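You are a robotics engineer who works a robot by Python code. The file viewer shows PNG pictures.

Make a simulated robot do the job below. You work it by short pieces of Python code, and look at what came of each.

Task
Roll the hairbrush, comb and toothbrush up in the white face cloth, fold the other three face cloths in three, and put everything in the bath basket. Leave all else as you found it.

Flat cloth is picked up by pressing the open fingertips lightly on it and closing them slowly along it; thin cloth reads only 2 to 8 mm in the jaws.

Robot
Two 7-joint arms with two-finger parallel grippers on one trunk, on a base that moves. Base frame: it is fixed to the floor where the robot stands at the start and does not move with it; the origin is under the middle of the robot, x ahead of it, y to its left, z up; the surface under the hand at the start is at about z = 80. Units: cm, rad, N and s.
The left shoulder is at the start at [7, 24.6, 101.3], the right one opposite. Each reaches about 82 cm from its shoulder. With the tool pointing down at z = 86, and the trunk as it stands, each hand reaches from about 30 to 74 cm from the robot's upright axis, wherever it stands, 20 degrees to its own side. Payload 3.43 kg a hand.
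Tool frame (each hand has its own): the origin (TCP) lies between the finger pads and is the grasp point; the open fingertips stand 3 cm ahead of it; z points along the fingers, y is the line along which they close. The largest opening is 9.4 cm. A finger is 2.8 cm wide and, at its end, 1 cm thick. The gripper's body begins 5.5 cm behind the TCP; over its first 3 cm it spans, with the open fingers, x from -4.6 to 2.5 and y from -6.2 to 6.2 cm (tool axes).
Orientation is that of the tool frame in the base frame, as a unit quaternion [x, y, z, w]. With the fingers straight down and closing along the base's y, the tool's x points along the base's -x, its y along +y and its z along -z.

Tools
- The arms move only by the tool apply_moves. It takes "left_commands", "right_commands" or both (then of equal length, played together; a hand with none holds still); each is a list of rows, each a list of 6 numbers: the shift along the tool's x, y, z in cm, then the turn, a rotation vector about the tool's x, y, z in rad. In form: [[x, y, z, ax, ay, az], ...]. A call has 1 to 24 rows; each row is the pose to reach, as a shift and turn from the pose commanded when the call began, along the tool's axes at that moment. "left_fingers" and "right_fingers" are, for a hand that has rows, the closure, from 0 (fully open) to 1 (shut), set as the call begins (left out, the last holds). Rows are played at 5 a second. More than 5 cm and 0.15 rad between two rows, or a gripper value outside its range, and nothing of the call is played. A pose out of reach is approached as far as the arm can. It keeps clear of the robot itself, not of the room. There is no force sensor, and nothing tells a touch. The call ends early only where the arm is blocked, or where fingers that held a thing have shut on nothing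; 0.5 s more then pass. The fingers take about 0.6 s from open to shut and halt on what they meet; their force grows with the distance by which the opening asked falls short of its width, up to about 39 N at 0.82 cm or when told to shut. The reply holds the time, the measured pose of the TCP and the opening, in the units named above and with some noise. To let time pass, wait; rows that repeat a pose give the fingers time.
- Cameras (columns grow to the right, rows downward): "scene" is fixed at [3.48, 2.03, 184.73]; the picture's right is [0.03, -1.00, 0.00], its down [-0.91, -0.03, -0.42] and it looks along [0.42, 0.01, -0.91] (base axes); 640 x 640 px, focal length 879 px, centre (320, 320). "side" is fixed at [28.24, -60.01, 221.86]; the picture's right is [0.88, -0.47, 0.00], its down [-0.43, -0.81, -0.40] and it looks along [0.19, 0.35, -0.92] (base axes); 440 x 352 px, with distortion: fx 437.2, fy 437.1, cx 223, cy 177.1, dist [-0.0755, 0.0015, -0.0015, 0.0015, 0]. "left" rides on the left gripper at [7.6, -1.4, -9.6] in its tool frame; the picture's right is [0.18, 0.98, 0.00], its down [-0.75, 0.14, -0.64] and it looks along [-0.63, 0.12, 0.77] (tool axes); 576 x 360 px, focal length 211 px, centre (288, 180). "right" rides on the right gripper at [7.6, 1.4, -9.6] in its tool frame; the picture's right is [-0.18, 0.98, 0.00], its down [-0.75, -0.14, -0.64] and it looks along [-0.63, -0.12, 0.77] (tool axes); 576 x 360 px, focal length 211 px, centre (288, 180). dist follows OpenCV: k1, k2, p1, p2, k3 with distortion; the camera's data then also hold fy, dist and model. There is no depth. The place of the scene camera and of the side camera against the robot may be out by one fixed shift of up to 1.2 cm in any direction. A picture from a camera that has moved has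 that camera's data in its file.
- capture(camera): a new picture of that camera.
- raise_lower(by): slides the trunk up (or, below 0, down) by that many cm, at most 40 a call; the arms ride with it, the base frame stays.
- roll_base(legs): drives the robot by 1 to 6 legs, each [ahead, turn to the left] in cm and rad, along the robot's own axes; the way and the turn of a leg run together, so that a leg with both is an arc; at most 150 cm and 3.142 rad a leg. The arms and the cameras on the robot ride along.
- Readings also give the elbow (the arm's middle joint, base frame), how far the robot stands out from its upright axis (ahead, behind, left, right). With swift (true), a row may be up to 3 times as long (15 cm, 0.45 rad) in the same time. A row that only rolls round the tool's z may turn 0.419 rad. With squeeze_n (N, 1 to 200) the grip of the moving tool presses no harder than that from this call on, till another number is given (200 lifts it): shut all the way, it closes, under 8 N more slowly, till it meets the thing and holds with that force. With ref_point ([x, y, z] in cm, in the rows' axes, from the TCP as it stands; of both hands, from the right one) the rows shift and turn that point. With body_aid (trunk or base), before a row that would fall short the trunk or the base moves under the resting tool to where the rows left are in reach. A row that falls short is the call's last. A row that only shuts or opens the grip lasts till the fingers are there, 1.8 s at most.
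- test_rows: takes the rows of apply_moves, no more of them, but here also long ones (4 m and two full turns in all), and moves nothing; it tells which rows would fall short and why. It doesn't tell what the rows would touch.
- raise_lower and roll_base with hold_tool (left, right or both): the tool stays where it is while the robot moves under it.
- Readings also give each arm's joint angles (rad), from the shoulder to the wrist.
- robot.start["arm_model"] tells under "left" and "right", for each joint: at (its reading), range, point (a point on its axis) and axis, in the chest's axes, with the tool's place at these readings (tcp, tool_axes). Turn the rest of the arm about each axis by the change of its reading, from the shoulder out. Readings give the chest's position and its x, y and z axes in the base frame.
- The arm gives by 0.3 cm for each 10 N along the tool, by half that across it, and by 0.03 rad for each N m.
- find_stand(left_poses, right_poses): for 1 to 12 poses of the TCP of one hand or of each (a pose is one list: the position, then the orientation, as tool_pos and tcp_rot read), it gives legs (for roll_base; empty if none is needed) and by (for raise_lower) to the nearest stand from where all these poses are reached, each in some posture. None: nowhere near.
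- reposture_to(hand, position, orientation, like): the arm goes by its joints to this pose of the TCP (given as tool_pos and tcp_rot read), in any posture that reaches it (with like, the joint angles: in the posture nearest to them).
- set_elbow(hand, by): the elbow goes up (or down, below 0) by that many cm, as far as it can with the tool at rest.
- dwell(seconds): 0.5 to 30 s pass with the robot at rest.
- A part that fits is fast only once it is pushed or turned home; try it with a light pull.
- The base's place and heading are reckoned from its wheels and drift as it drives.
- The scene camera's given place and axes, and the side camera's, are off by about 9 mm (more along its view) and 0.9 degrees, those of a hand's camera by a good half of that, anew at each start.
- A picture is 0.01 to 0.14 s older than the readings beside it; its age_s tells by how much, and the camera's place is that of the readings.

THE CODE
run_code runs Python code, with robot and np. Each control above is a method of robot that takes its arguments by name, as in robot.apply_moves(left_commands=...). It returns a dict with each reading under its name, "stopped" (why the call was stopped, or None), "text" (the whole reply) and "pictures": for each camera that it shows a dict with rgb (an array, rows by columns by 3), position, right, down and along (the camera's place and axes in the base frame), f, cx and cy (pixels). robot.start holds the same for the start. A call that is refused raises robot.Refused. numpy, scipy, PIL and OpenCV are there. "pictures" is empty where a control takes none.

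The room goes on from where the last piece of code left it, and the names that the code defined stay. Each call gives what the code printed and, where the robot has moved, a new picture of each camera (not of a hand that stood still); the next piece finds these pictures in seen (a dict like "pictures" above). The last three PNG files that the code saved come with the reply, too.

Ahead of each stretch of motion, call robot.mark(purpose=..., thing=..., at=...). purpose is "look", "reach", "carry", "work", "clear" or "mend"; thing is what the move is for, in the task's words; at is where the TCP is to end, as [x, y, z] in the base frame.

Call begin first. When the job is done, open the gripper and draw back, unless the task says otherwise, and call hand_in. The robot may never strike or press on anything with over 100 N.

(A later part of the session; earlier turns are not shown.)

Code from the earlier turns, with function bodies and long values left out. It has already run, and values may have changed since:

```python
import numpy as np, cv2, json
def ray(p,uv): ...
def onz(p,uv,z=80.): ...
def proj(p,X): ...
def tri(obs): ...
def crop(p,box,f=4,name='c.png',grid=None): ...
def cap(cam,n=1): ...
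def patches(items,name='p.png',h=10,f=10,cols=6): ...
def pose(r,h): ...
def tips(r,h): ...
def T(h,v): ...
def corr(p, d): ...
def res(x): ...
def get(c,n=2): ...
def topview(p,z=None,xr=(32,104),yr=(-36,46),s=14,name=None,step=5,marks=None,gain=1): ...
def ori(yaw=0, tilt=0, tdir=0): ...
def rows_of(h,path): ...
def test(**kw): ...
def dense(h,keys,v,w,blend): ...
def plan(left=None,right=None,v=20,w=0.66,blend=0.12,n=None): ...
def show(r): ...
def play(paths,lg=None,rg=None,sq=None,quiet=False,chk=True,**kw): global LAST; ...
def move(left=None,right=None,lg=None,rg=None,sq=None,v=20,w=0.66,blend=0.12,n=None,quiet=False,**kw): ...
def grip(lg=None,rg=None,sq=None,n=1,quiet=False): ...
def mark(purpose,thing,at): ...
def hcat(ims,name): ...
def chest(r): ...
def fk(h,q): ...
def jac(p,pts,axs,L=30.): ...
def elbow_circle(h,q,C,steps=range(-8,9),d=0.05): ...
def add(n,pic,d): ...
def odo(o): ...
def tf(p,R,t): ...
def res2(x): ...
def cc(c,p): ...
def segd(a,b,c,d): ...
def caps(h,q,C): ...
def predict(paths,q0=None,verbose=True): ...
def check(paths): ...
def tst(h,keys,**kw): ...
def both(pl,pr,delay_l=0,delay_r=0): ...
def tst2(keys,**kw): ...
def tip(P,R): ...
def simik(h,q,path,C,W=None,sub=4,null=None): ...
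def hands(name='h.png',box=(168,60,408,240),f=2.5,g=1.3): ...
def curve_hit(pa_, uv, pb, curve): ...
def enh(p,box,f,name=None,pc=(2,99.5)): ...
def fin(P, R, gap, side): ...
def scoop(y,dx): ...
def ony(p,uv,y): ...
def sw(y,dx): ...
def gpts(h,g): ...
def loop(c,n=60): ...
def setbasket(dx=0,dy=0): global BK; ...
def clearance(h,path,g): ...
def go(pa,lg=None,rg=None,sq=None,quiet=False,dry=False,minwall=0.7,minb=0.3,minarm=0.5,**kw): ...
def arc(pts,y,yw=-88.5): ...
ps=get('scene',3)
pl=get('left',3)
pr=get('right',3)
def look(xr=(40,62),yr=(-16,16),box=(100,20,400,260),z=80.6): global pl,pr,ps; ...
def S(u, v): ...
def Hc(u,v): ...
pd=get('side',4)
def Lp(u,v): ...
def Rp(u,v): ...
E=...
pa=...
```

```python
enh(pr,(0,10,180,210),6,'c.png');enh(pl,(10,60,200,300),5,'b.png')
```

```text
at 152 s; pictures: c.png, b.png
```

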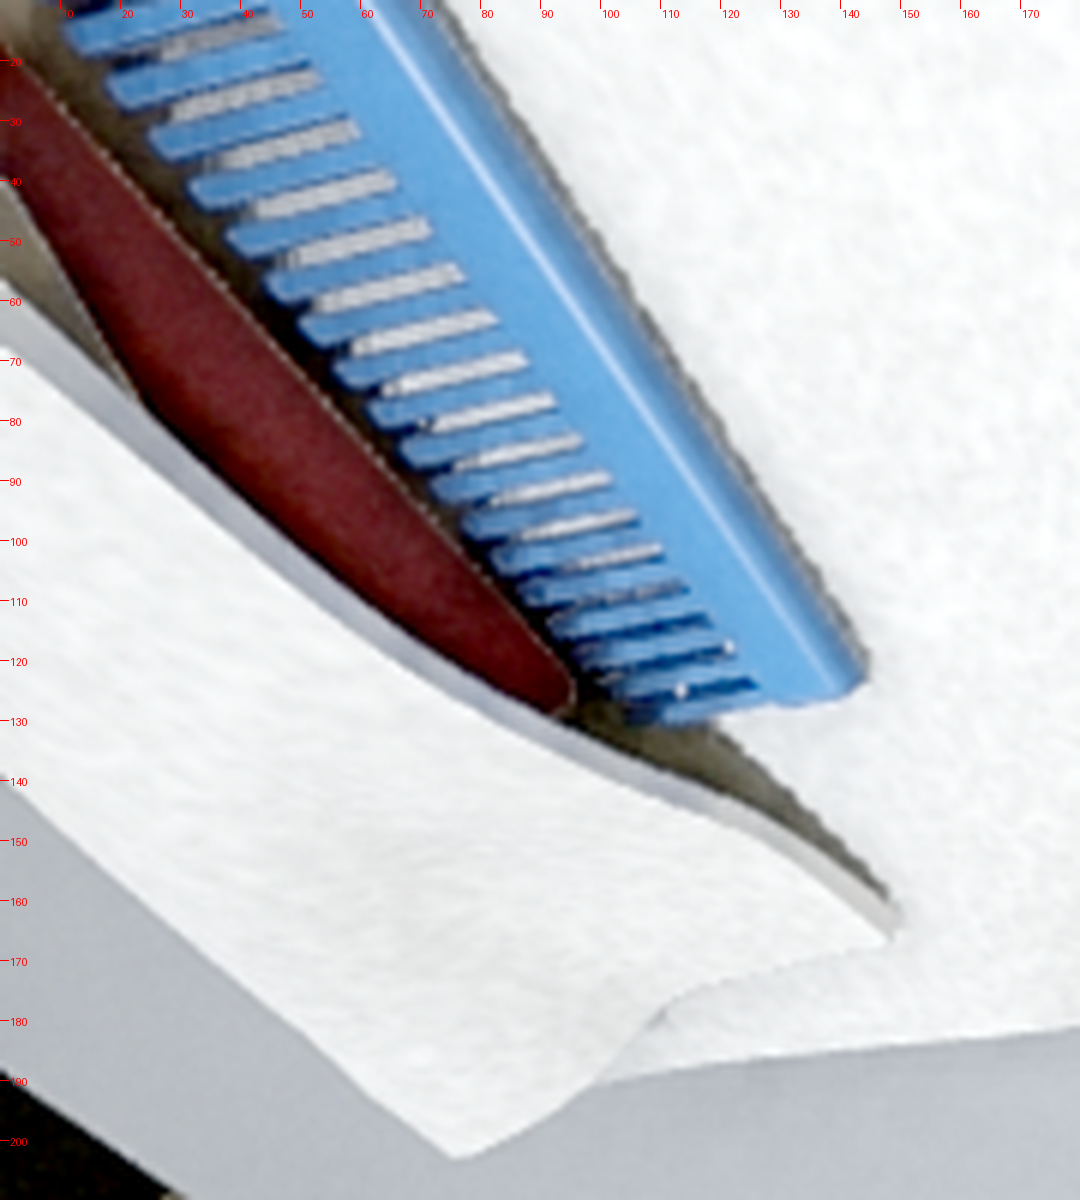

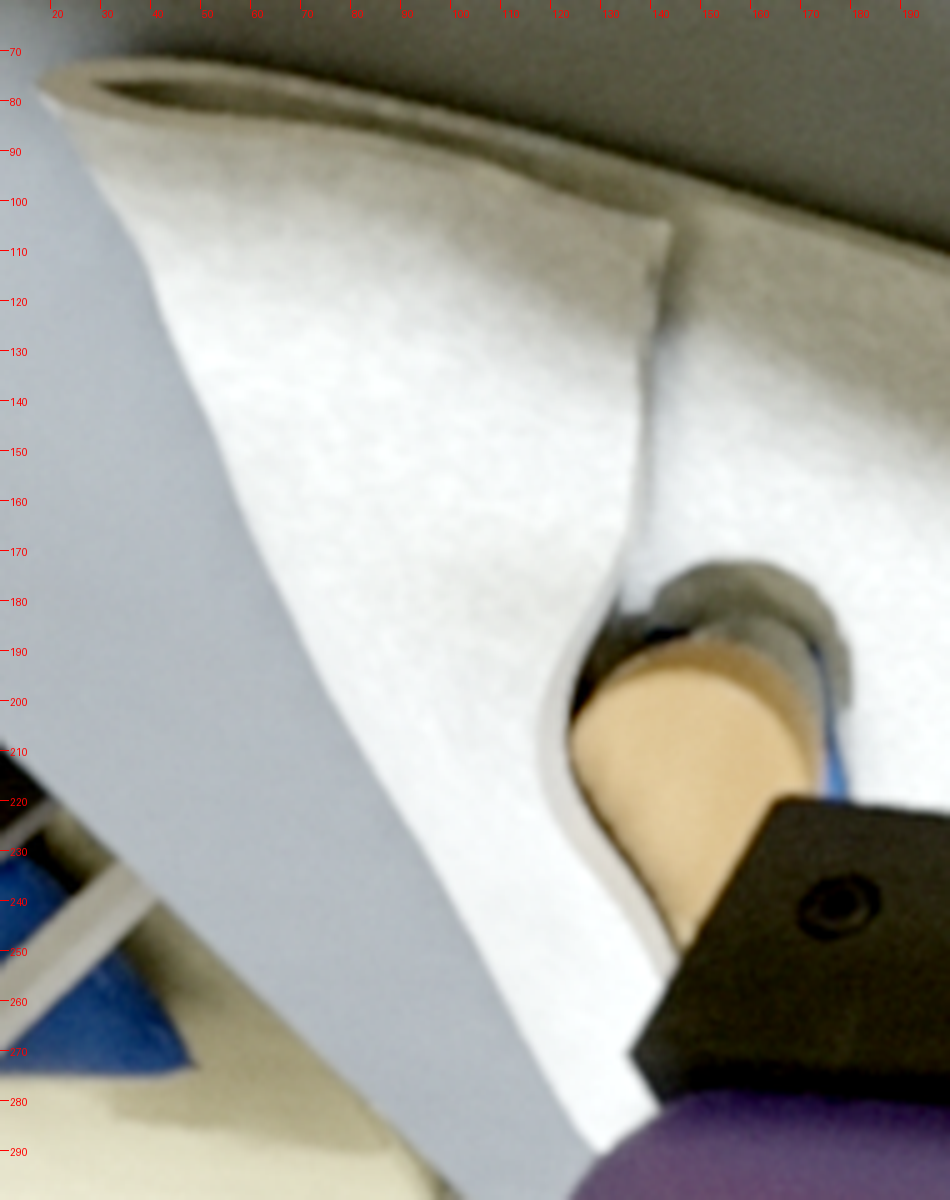

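```python
def S2(u,v,x1=68): return proj(ps,np.array([[x1-v/31,16-u/31,80.6]]))[0]
cr=[(u/6,10+v/6) for u,v in [(0,345),(150,462),(300,580),(440,678),(560,748),(680,805),(760,838),(830,890),(888,942)]]
for q in [(500,456),(560,454),(620,454),(700,452),(740,456),(780,460),(810,463),(834,466)]:
    print(q,curve_hit(ps,S2(*q),pr,cr))
cl=[(10+u/5,60+v/5) for u,v in [(668,222),(645,330),(637,480),(615,580),(565,660),(540,740),(545,800),(590,880),(668,985)]]
for q in [(108,444),(160,463),(200,480),(255,497),(285,490),(330,478),(400,467)]:
    print(q,curve_hit(ps,S2(*q),pl,cl))
print('toothbrush end',onz(pr,(570/6,10+690/6),81.0),'comb',onz(pr,(868/6,10+672/6),80.5),onz(pr,(650/6,10+722/6),80.5))
```

```text
(500, 456) (array([53.13, -0.12, 80.94]), np.float64(100.3))
(560, 454) (array([52.44, -1.98, 82.5 ]), np.float64(40.7))
(620, 454) (array([52.08, -3.84, 83.24]), np.float64(0.3))
(700, 452) (array([52.42, -6.4 , 82.66]), np.float64(0.1))
(740, 456) (array([52.6 , -7.73, 82.04]), np.float64(0.2))
(780, 460) (array([52.85, -9.09, 81.26]), np.float64(0.2))
(810, 463) (array([ 52.92, -10.09,  80.92]), np.float64(0.1))
(834, 466) (array([ 52.92, -10.89,  80.72]), np.float64(0.1))
(108, 444) (array([53.47, 12.48, 81.04]), np.float64(0.2))
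(160, 463) (array([52.87, 10.81, 81.02]), np.float64(0.1))
(200, 480) (array([52.43,  9.54, 80.8 ]), np.float64(0.2))
(255, 497) (array([51.86,  7.77, 80.84]), np.float64(0.1))
(285, 490) (array([51.66,  6.76, 81.74]), np.float64(0.1))
(330, 478) (array([51.3 ,  5.27, 83.28]), np.float64(0.1))
(400, 467) (array([51.46,  3.07, 83.68]), np.float64(0.2))
toothbrush end [51.76 -7.18 81.  ] comb [54.65 -7.64 80.5 ] [51.85 -7.83 80.5 ]
at 152 s; pictures: none, as the robot has not moved
```

```python
mark('clear','white face cloth',[63.2,10.8,84.0])
grip(2.9,2.9,quiet=True)
mark('reach','white face cloth',[47.9,11.0,83.5])
pa=plan(arc([(62.8,84.0,0)],10.8)+arc([(48.6,84.3,0),(47.85,82.6,0)],11.0),arc([(62.8,84.0,0)],-10.6)+arc([(48.8,84.5,0),(48.1,82.8,0)],-11.0),v=18)
r=go(pa)
look(xr=(42,68))
```

```text
rows 8 elbow-wall 7.2 arms 5.7 | left basket 3.1 walls 18.6 body-table 5.9 | right basket 3.5 walls 31.1 body-table 5.9 
t=155.5 
 left: [47.8  10.96 85.58] err [-0.05 -0.04 -0.02] rot 0.3 gap 2.89 elbow [20.2, 25.2, 117.5] q [ 2.59  0.84  0.47  2.07 -0.72 -1.33 -0.61]
 right: [ 48.17 -10.92  85.77] err [ 0.07  0.08 -0.03] rot 0.3 gap 2.89 elbow [49.0, -43.9, 110.6] q [ 1.91  0.22  1.35  1.77  1.39  1.64 -0.41] 
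 chest [9.71, -23.15, 101.55] base [9.82, -23.09, 0.194] out [50.0, 27.0, 53.0, 34.0]
at 155 s; pictures: scene, right, left, side, b.png, c.png
```

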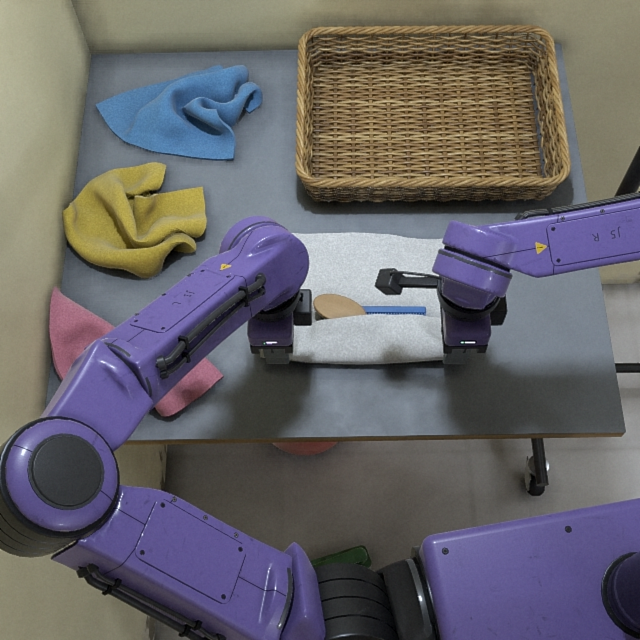

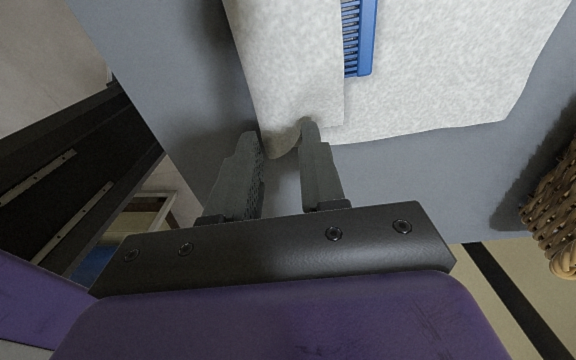

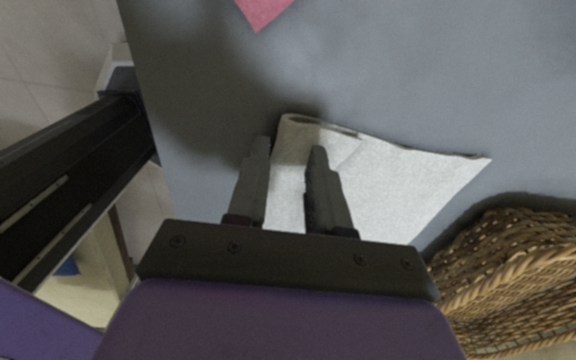

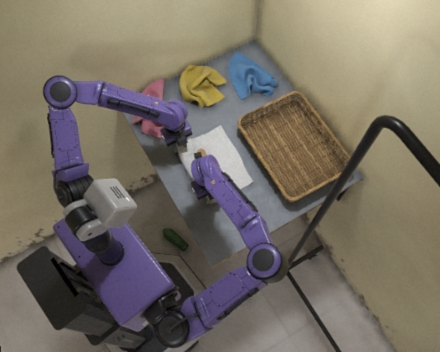

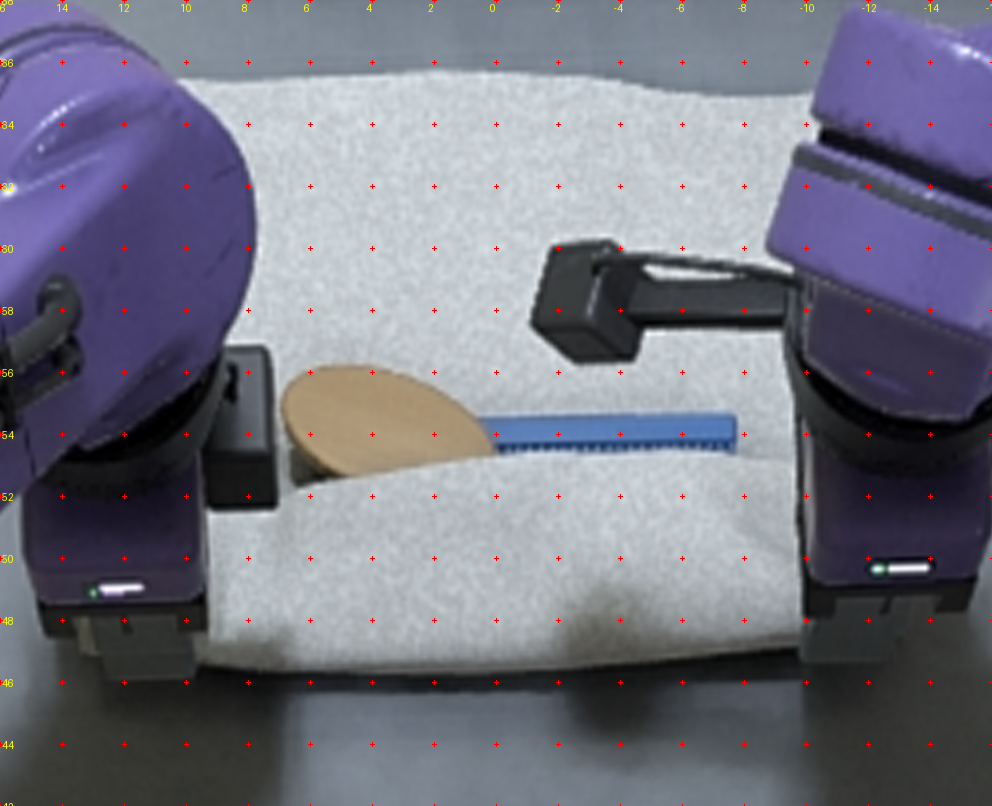

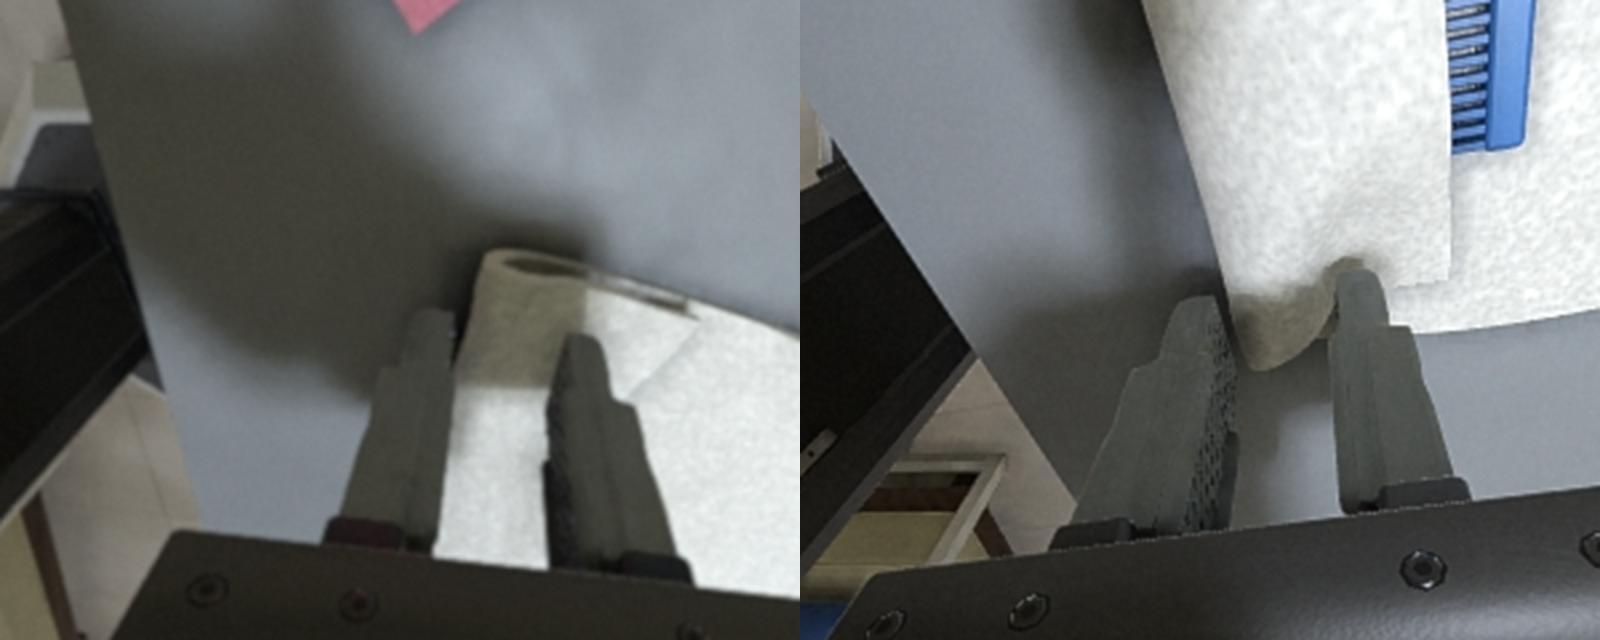

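```python
pa=plan(arc([(47.9,80.5,0)],11.0),arc([(48.1,80.55,0)],-11.0),v=7)
go(pa,quiet=True)
mark('work','white face cloth',[48.6,11.0,83.5])
pa=plan(arc([(48.6,80.5,0)],11.0),arc([(48.8,80.55,0)],-11.0),n=5)
r=go(pa,0,0,7)
look(xr=(42,68))
```

```text
rows 4 elbow-wall 7.0 arms 6.3 | left basket 16.1 walls 18.6 body-table 4.5 | right basket 16.3 walls 40.7 body-table 4.6 
rows 5 elbow-wall 7.1 arms 6.3 | left basket 15.4 walls 18.7 body-table 4.5 | right basket 15.7 walls 40.7 body-table 4.6 
t=158.8 
 left: [48.54 10.93 83.65] err [-0.06 -0.07  0.15] rot 0.7 gap 1.07 elbow [21.5, 24.9, 117.1] q [ 2.53  0.82  0.48  2.05 -0.77 -1.27 -0.62]
 right: [ 48.79 -10.94  83.6 ] err [-0.01  0.06  0.05] rot 0.3 gap 0.81 elbow [49.4, -43.8, 109.5] q [ 1.88  0.22  1.32  1.76  1.36  1.59 -0.4 ] 
 chest [9.66, -23.19, 101.55] base [9.82, -23.09, 0.194] out [50.0, 27.0, 53.0, 34.0]
at 160 s; pictures: scene, right, left, side, b.png, c.png
```

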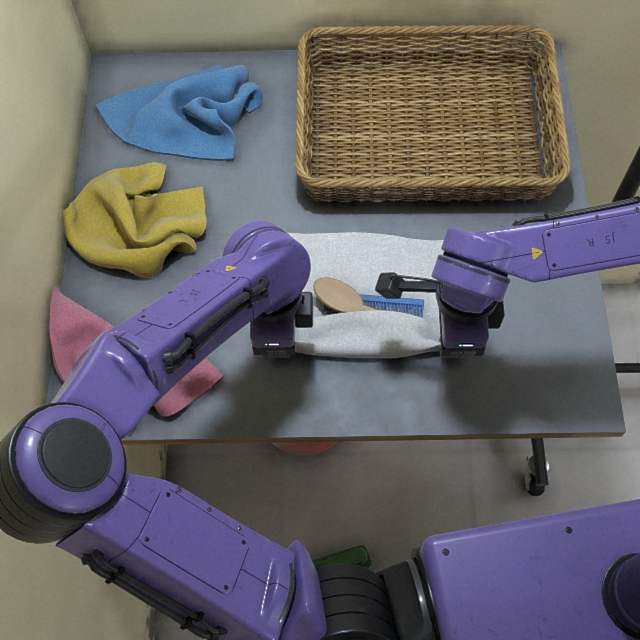

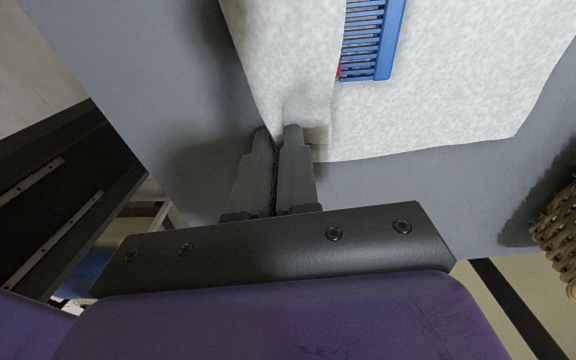

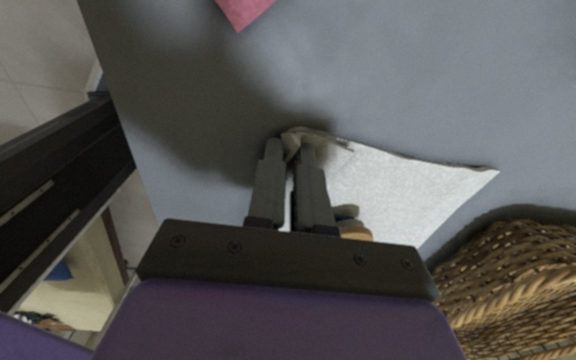

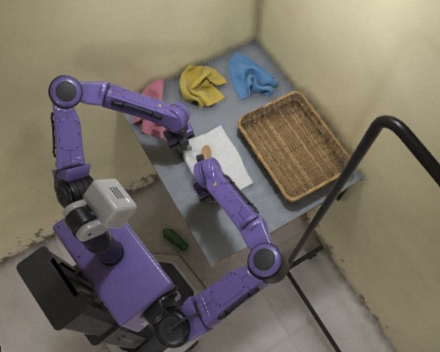

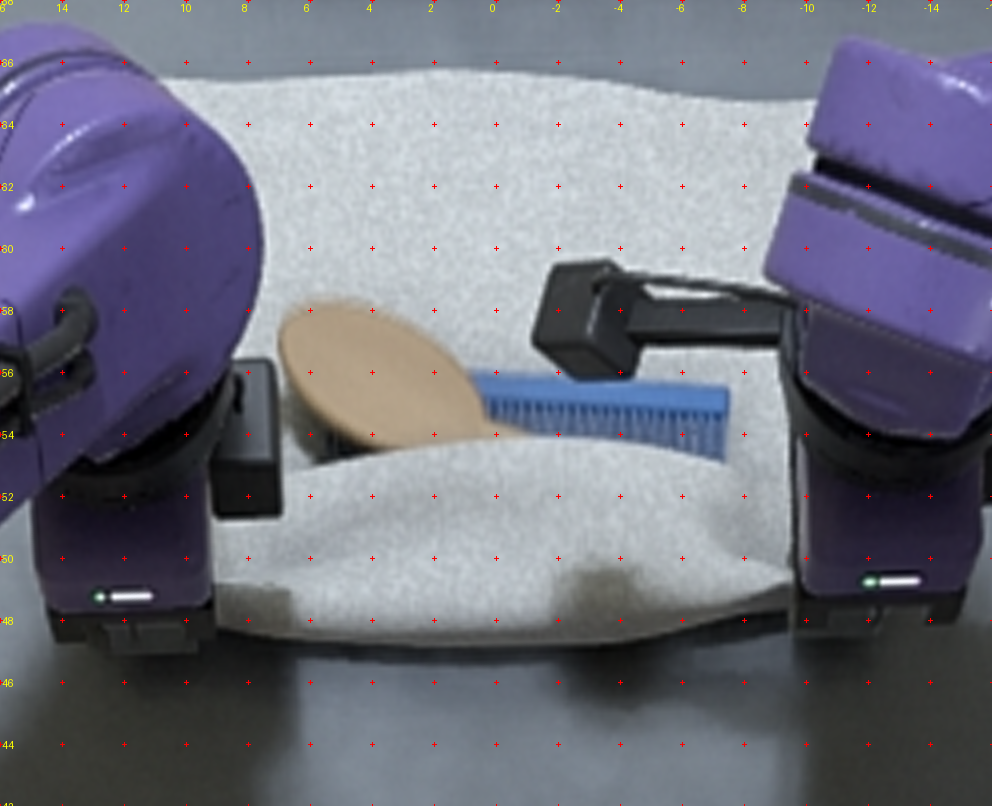

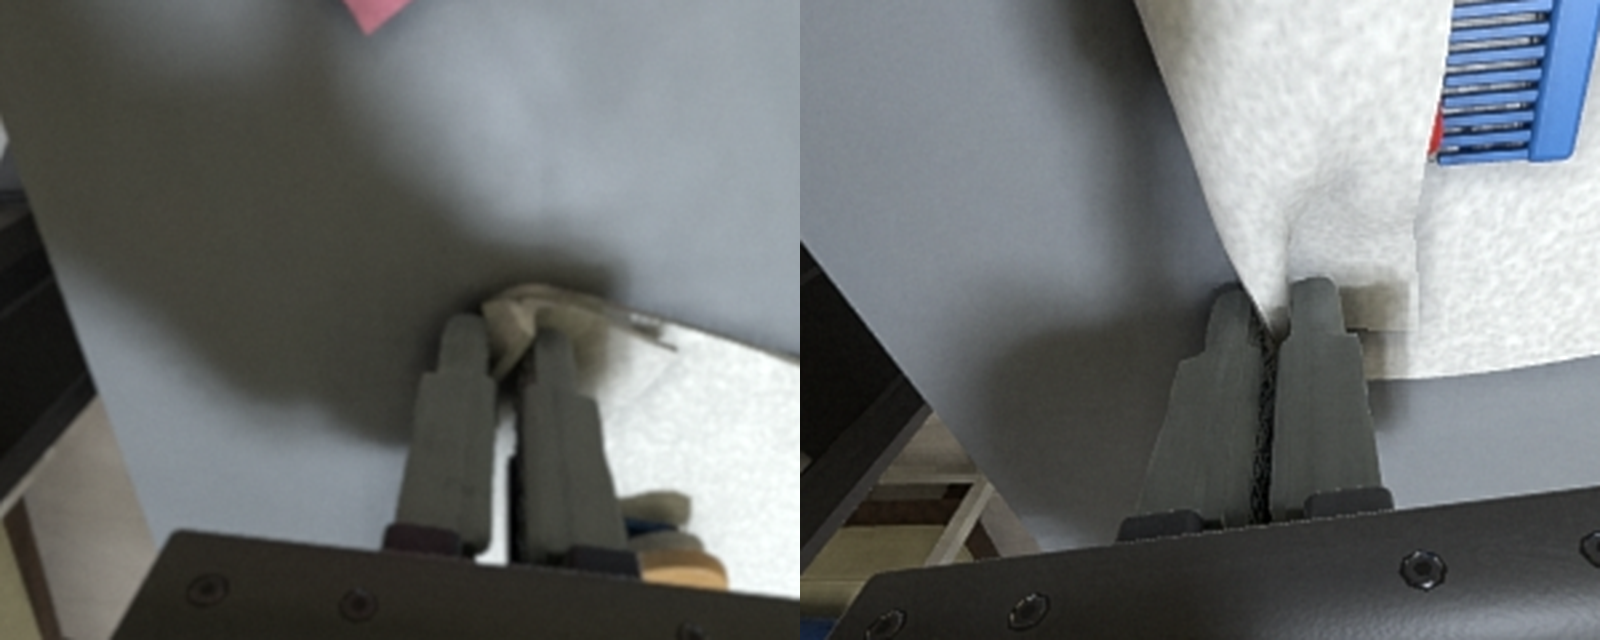

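```python
pd=get('side',5);ps=get('scene',5)
enh(pd,(170,125,230,205),12,'a.png');enh(ps,(280,255,460,375),6,'b.png')
pr=get('right',3);crop(pr,(200,0,440,180),4,'c.png',10)
c=robot.capture(camera='left');print({k:v for k,v in c.items() if 'gap' in k or k=='time'})
```

```text
{}
at 160 s; pictures: a.png, b.png, c.png
```

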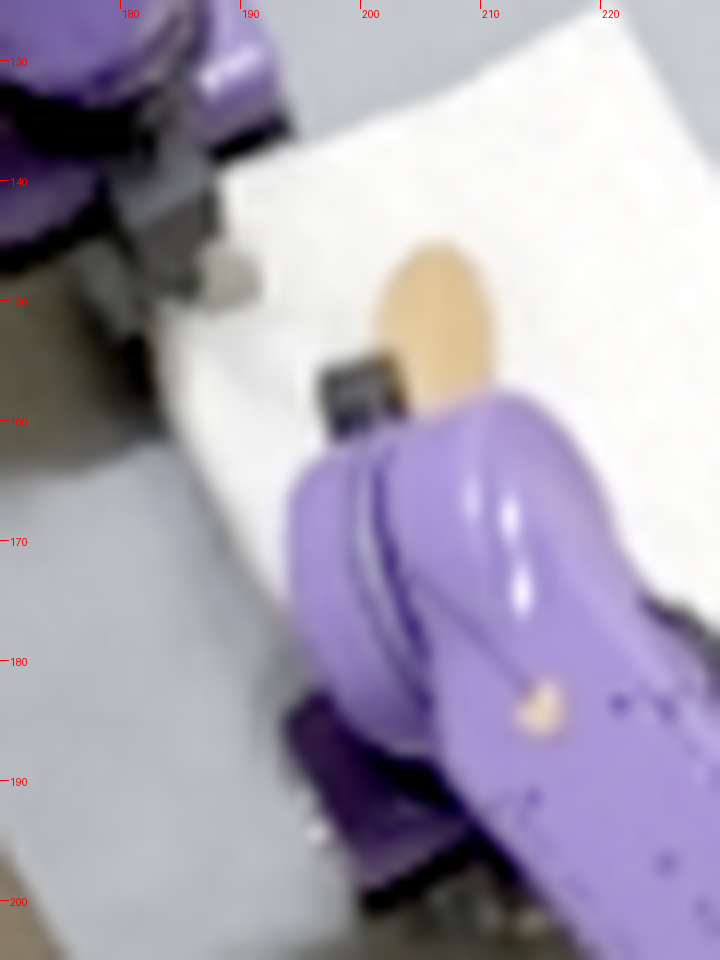

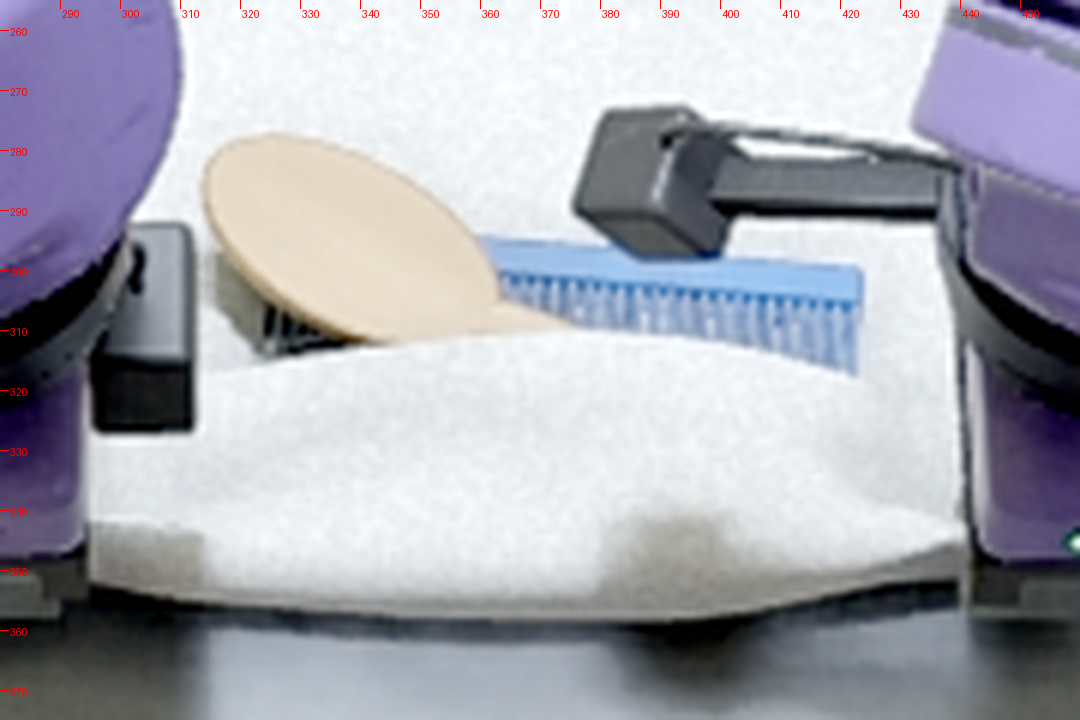

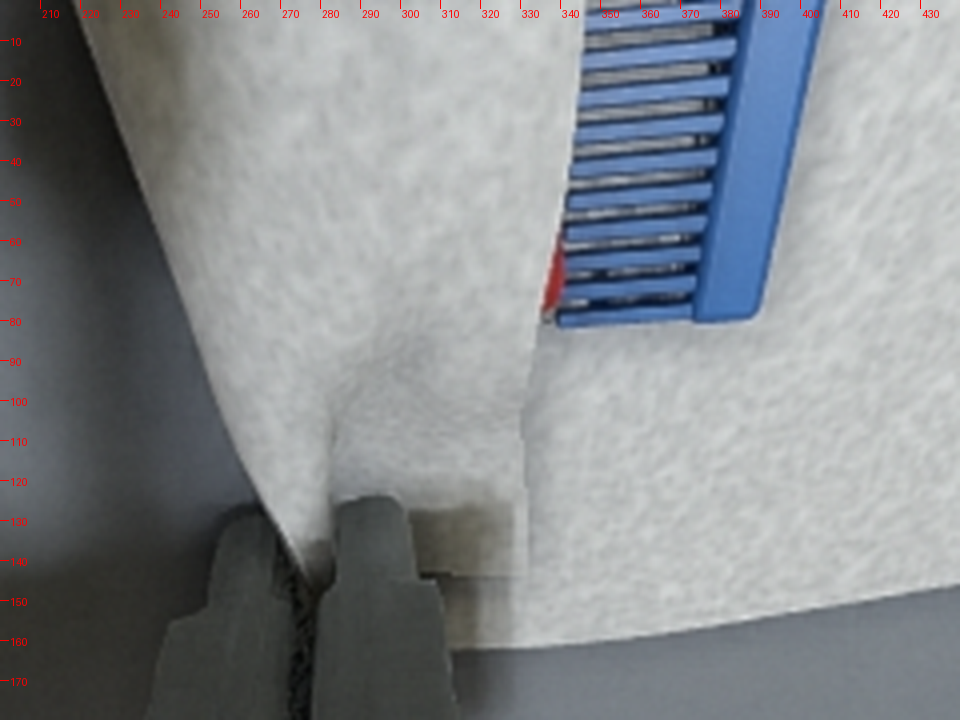

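```python
for t in (25,35,45,55):
    pa=plan(arc([(49.3,83.3,t*0.7),(50.8,84.8,t)],10.8),arc([(49.3,83.0,t*0.7),(50.8,84.3,t)],-10.8),v=8)
    print(t);w=go(pa,dry=True);print(w['q'])
```

```text
25
rows 6 elbow-wall 4.1 arms 6.0 | left basket 15.8 walls 18.7 body-table 4.8 | right basket 16.0 walls 40.4 body-table 4.8 
{'left': array([ 2.79,  1.04,  0.36,  2.3 , -1.27, -1.05, -0.44]), 'right': array([ 2.08,  0.14,  1.26,  1.93,  1.09,  1.6 , -0.12])}
35
rows 7 elbow-wall 2.3 arms 6.0 | left basket 15.8 walls 18.7 body-table 4.7 | right basket 16.0 walls 40.3 body-table 4.7 
{'left': array([ 2.89,  1.19,  0.23,  2.42, -1.59, -1.  , -0.31]), 'right': array([2.15, 0.07, 1.21, 2.  , 0.95, 1.63, 0.03])}
45
rows 8 elbow-wall 0.5 arms 6.0 | left basket 15.8 walls 18.6 body-table 4.6 | right basket 16.0 walls 40.2 body-table 4.7 
{'left': array([ 2.94,  1.47,  0.14,  2.49, -1.89, -1.08, -0.27]), 'right': array([ 2.21, -0.03,  1.16,  2.04,  0.82,  1.68,  0.17])}
55
rows 10 elbow-wall 0.5 arms 6.0 | left basket 15.8 walls 18.6 body-table 4.6 | right basket 16.0 walls 40.1 body-table 4.6 left hand would fall short: row 8, 9, 10 (row 8: joint 4 at its end (1 is at the shoulder); short by 0.5 cm and 0.14 rad; the last pose is in reach with the trunk moved by 10.0 cm; with body_aid the robot looks for a place from which the rows are in reach)
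{'left': array([ 2.46,  1.63,  0.52,  2.49, -2.2 , -0.98, -0.29]), 'right': array([ 2.26, -0.15,  1.11,  2.07,  0.71,  1.75,  0.29])}
at 160 s; pictures: scene, side
```

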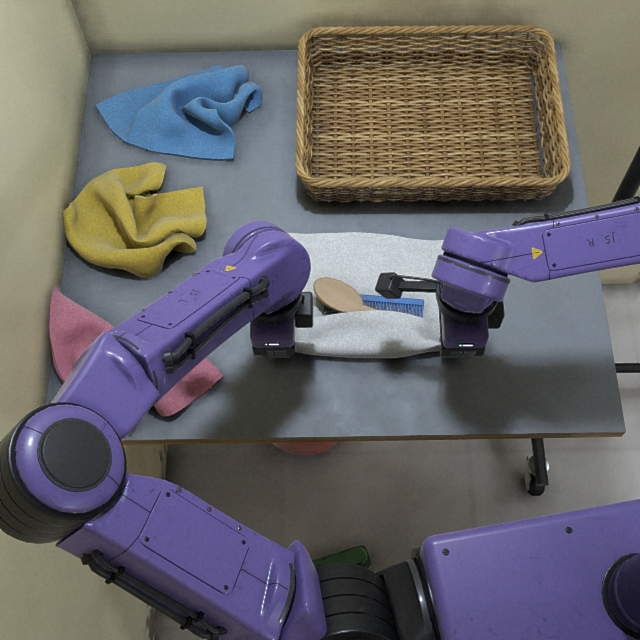

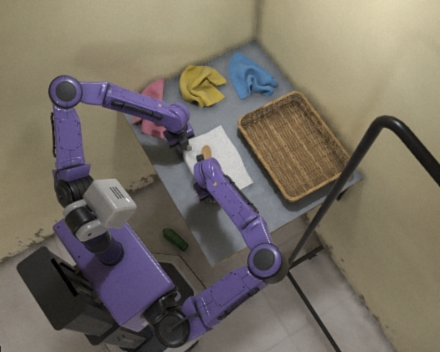

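```python
mark('work','white face cloth',[49.2,10.7,87.3])
pa=plan(arc([(49.3,83.3,22),(50.8,84.8,33)],10.7),arc([(49.3,83.0,22),(50.8,84.3,33)],-10.8),v=7,w=0.5)
r=go(pa,0,0,20)
look(xr=(42,68))
```

```text
rows 8 elbow-wall 2.7 arms 5.9 | left basket 15.7 walls 18.7 body-table 4.7 | right basket 15.9 walls 40.3 body-table 4.7 
t=162.3 
 left: [49.14 10.67 87.31] err [-0.03 -0.03 -0.01] rot 0.4 gap 0.52 elbow [12.2, 30.7, 108.1] q [ 2.69  1.32  0.47  2.4  -1.54 -1.18 -0.32]
 right: [ 49.23 -10.73  86.78] err [ 0.06  0.07 -0.04] rot 0.1 gap 0.59 elbow [46.0, -40.6, 116.3] q [2.13 0.09 1.22 1.99 0.97 1.62 0.  ] 
 chest [9.72, -23.15, 101.64] base [9.82, -23.09, 0.194] out [48.0, 27.0, 60.0, 32.0]
at 162 s; pictures: scene, right, left, side, b.png, c.png
```

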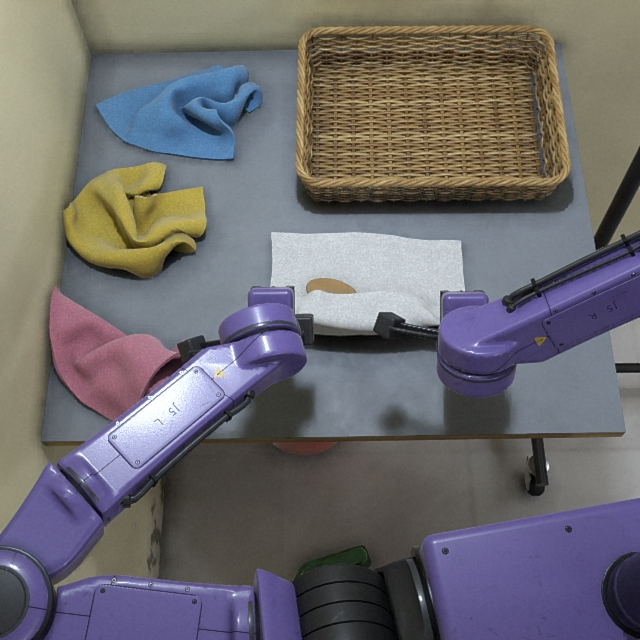

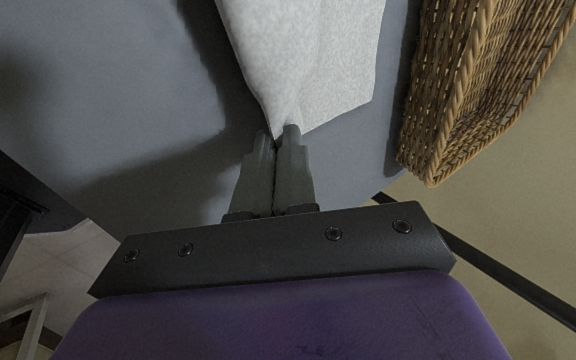

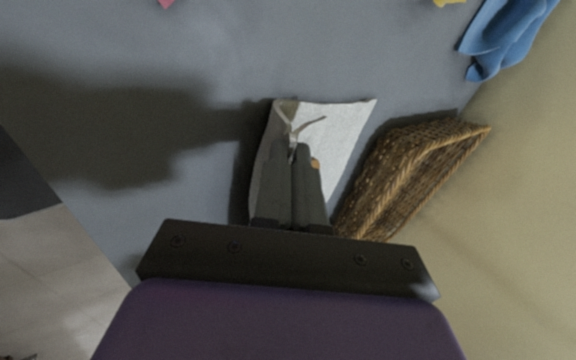

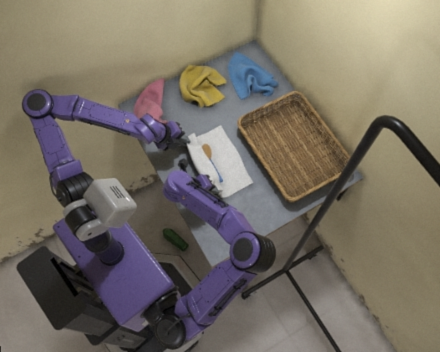

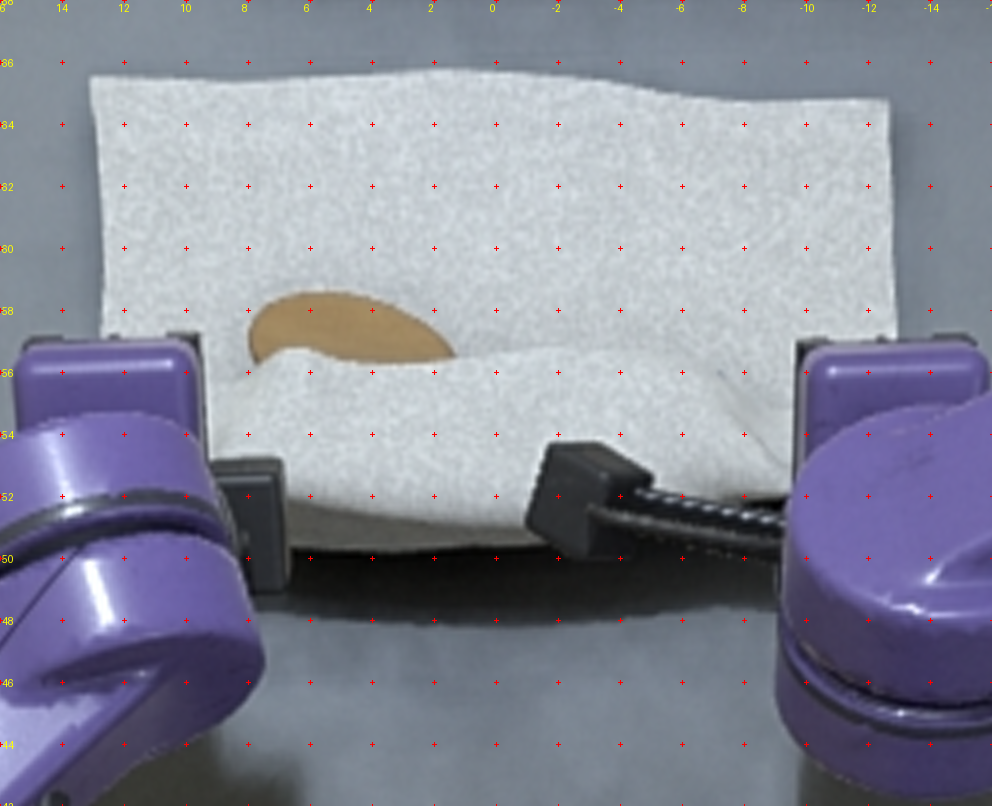

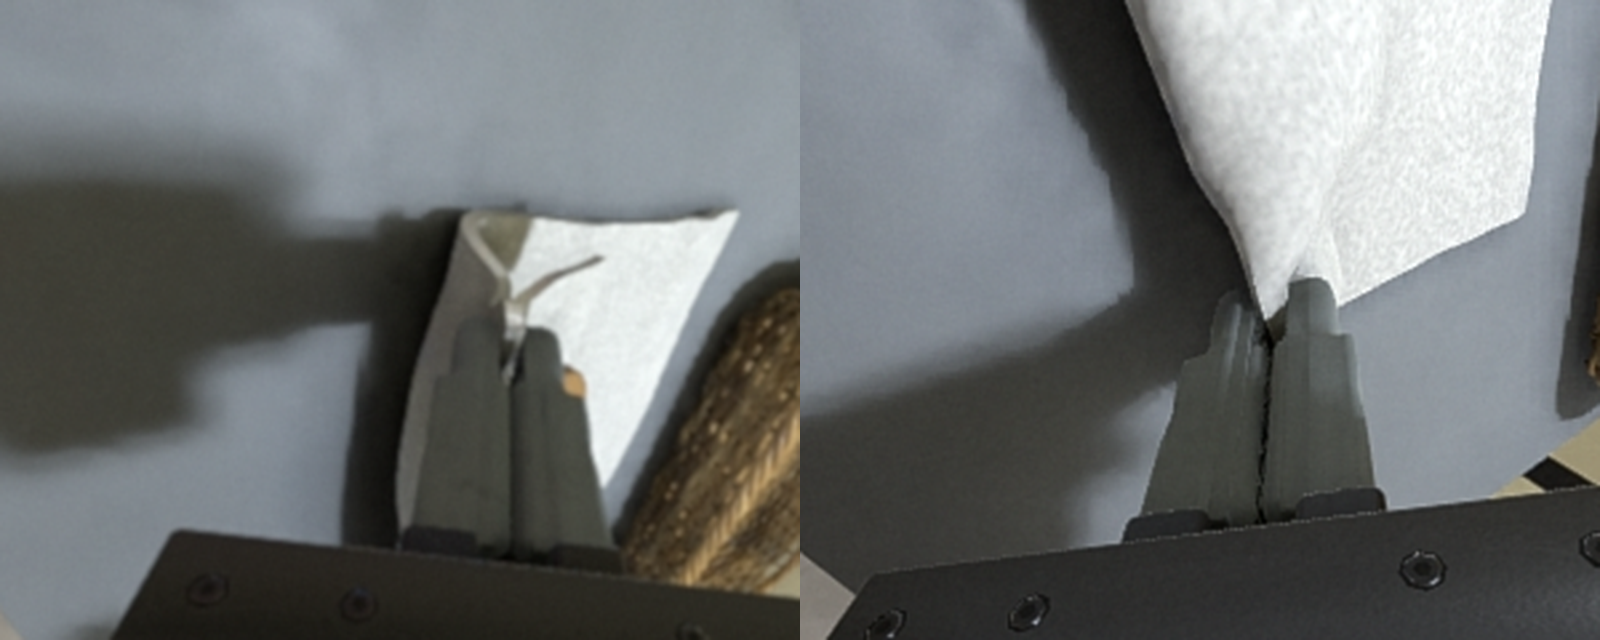

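```python
mark('work','white face cloth',[51.2,10.3,85.8])
pa=plan(arc([(52.0,84.4,31),(52.8,83.1,28)],10.3),arc([(52.0,84.0,31),(52.8,83.0,28)],-10.5),v=6,w=0.5)
r=go(pa)
look(xr=(42,68))
```

```text
rows 5 elbow-wall 1.3 arms 5.2 | left basket 15.6 walls 18.9 body-table 5.8 | right basket 15.9 walls 40.1 body-table 5.7 
t=163.7 
 left: [51.3  10.25 85.75] err [-0.09 -0.05  0.  ] rot 0.4 gap 0.52 elbow [16.2, 29.2, 112.0] q [ 2.57  1.12  0.53  2.29 -1.45 -1.07 -0.34]
 right: [ 51.42 -10.47  85.61] err [ 0.03  0.03 -0.04] rot 0.4 gap 0.59 elbow [47.1, -41.3, 114.7] q [ 2.07  0.12  1.21  1.9   1.03  1.57 -0.09] 
 chest [9.71, -23.15, 101.64] base [9.82, -23.09, 0.194] out [50.0, 27.0, 58.0, 32.0]
at 164 s; pictures: scene, right, left, side, b.png, c.png
```

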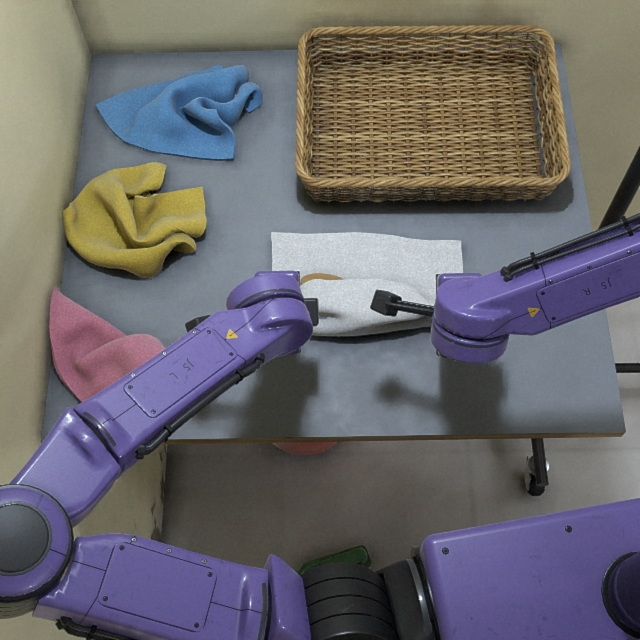

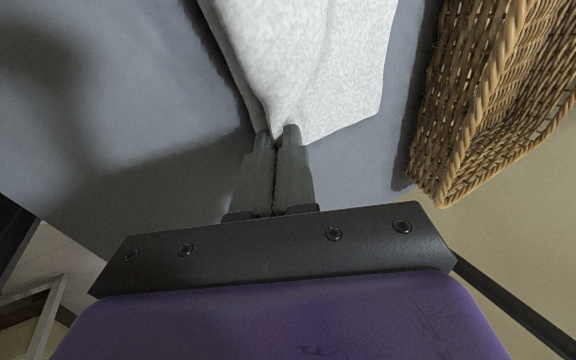

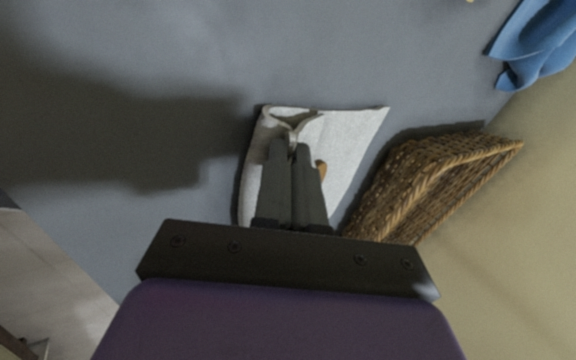

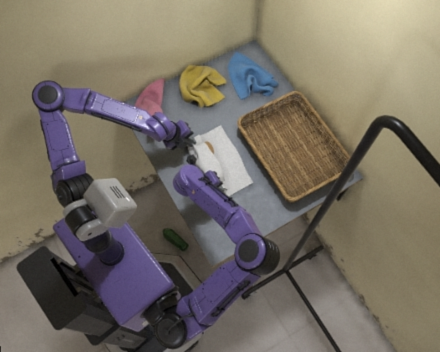

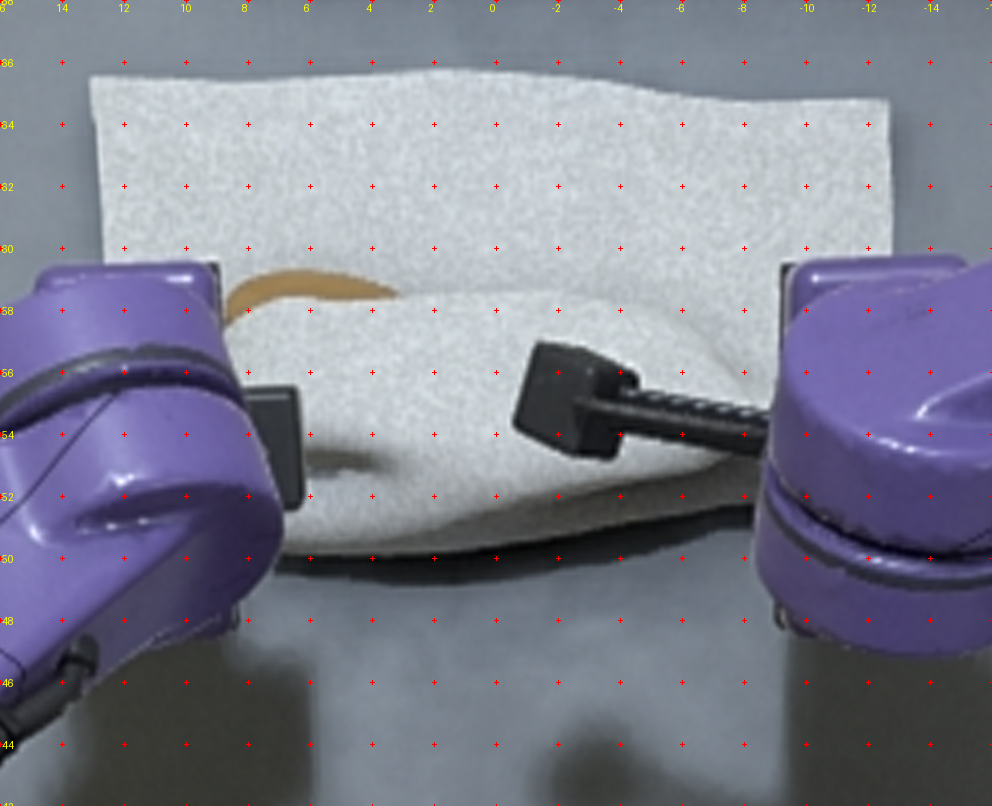

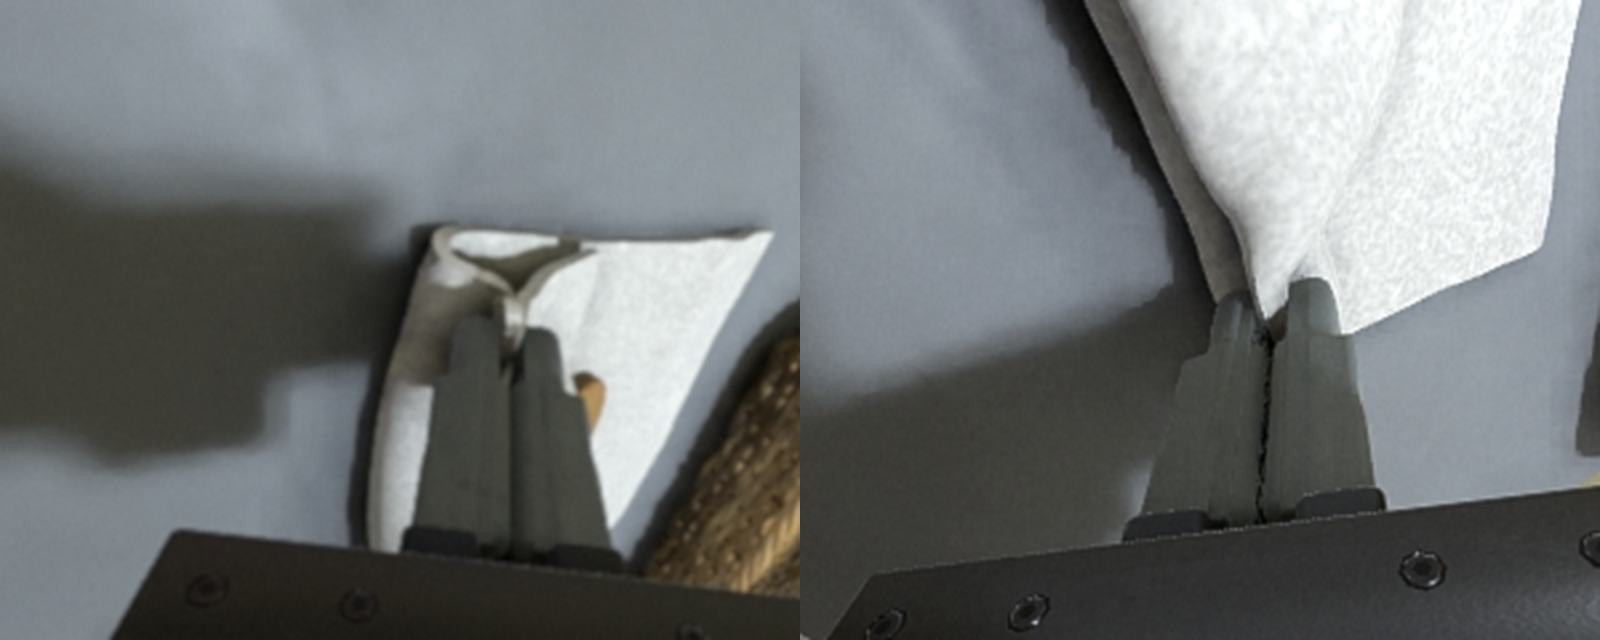

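```python
mark('clear','white face cloth',[54,11.5,90.5])
grip(3.0,3.0,quiet=True)
pa=plan(arc([(52.2,85.8,22),(55.5,88.0,5)],11.5),arc([(52.2,85.8,22),(58.0,87.5,0)],-11.5),v=14)
r=go(pa)
look(xr=(44,68))
```

```text
rows 6 elbow-wall 3.0 arms 5.7 | left basket 11.6 walls 18.3 body-table 5.9 | right basket 9.3 walls 36.1 body-table 6.0 
t=166.6 
 left: [55.23 11.46 90.99] err [-0.01 -0.04  0.  ] rot 0.3 gap 3.0 elbow [23.2, 23.9, 117.5] q [ 2.47  0.77  0.67  1.8  -0.63 -1.44 -0.65]
 right: [ 58.02 -11.45  90.47] err [ 0.02  0.05 -0.03] rot 0.2 gap 3.0 elbow [48.4, -43.4, 112.4] q [ 1.98  0.2   1.29  1.44  1.47  1.74 -0.78] 
 chest [9.71, -23.17, 101.64] base [9.82, -23.09, 0.194] out [56.0, 27.0, 52.0, 34.0]
at 167 s; pictures: scene, right, left, side, b.png, c.png
```

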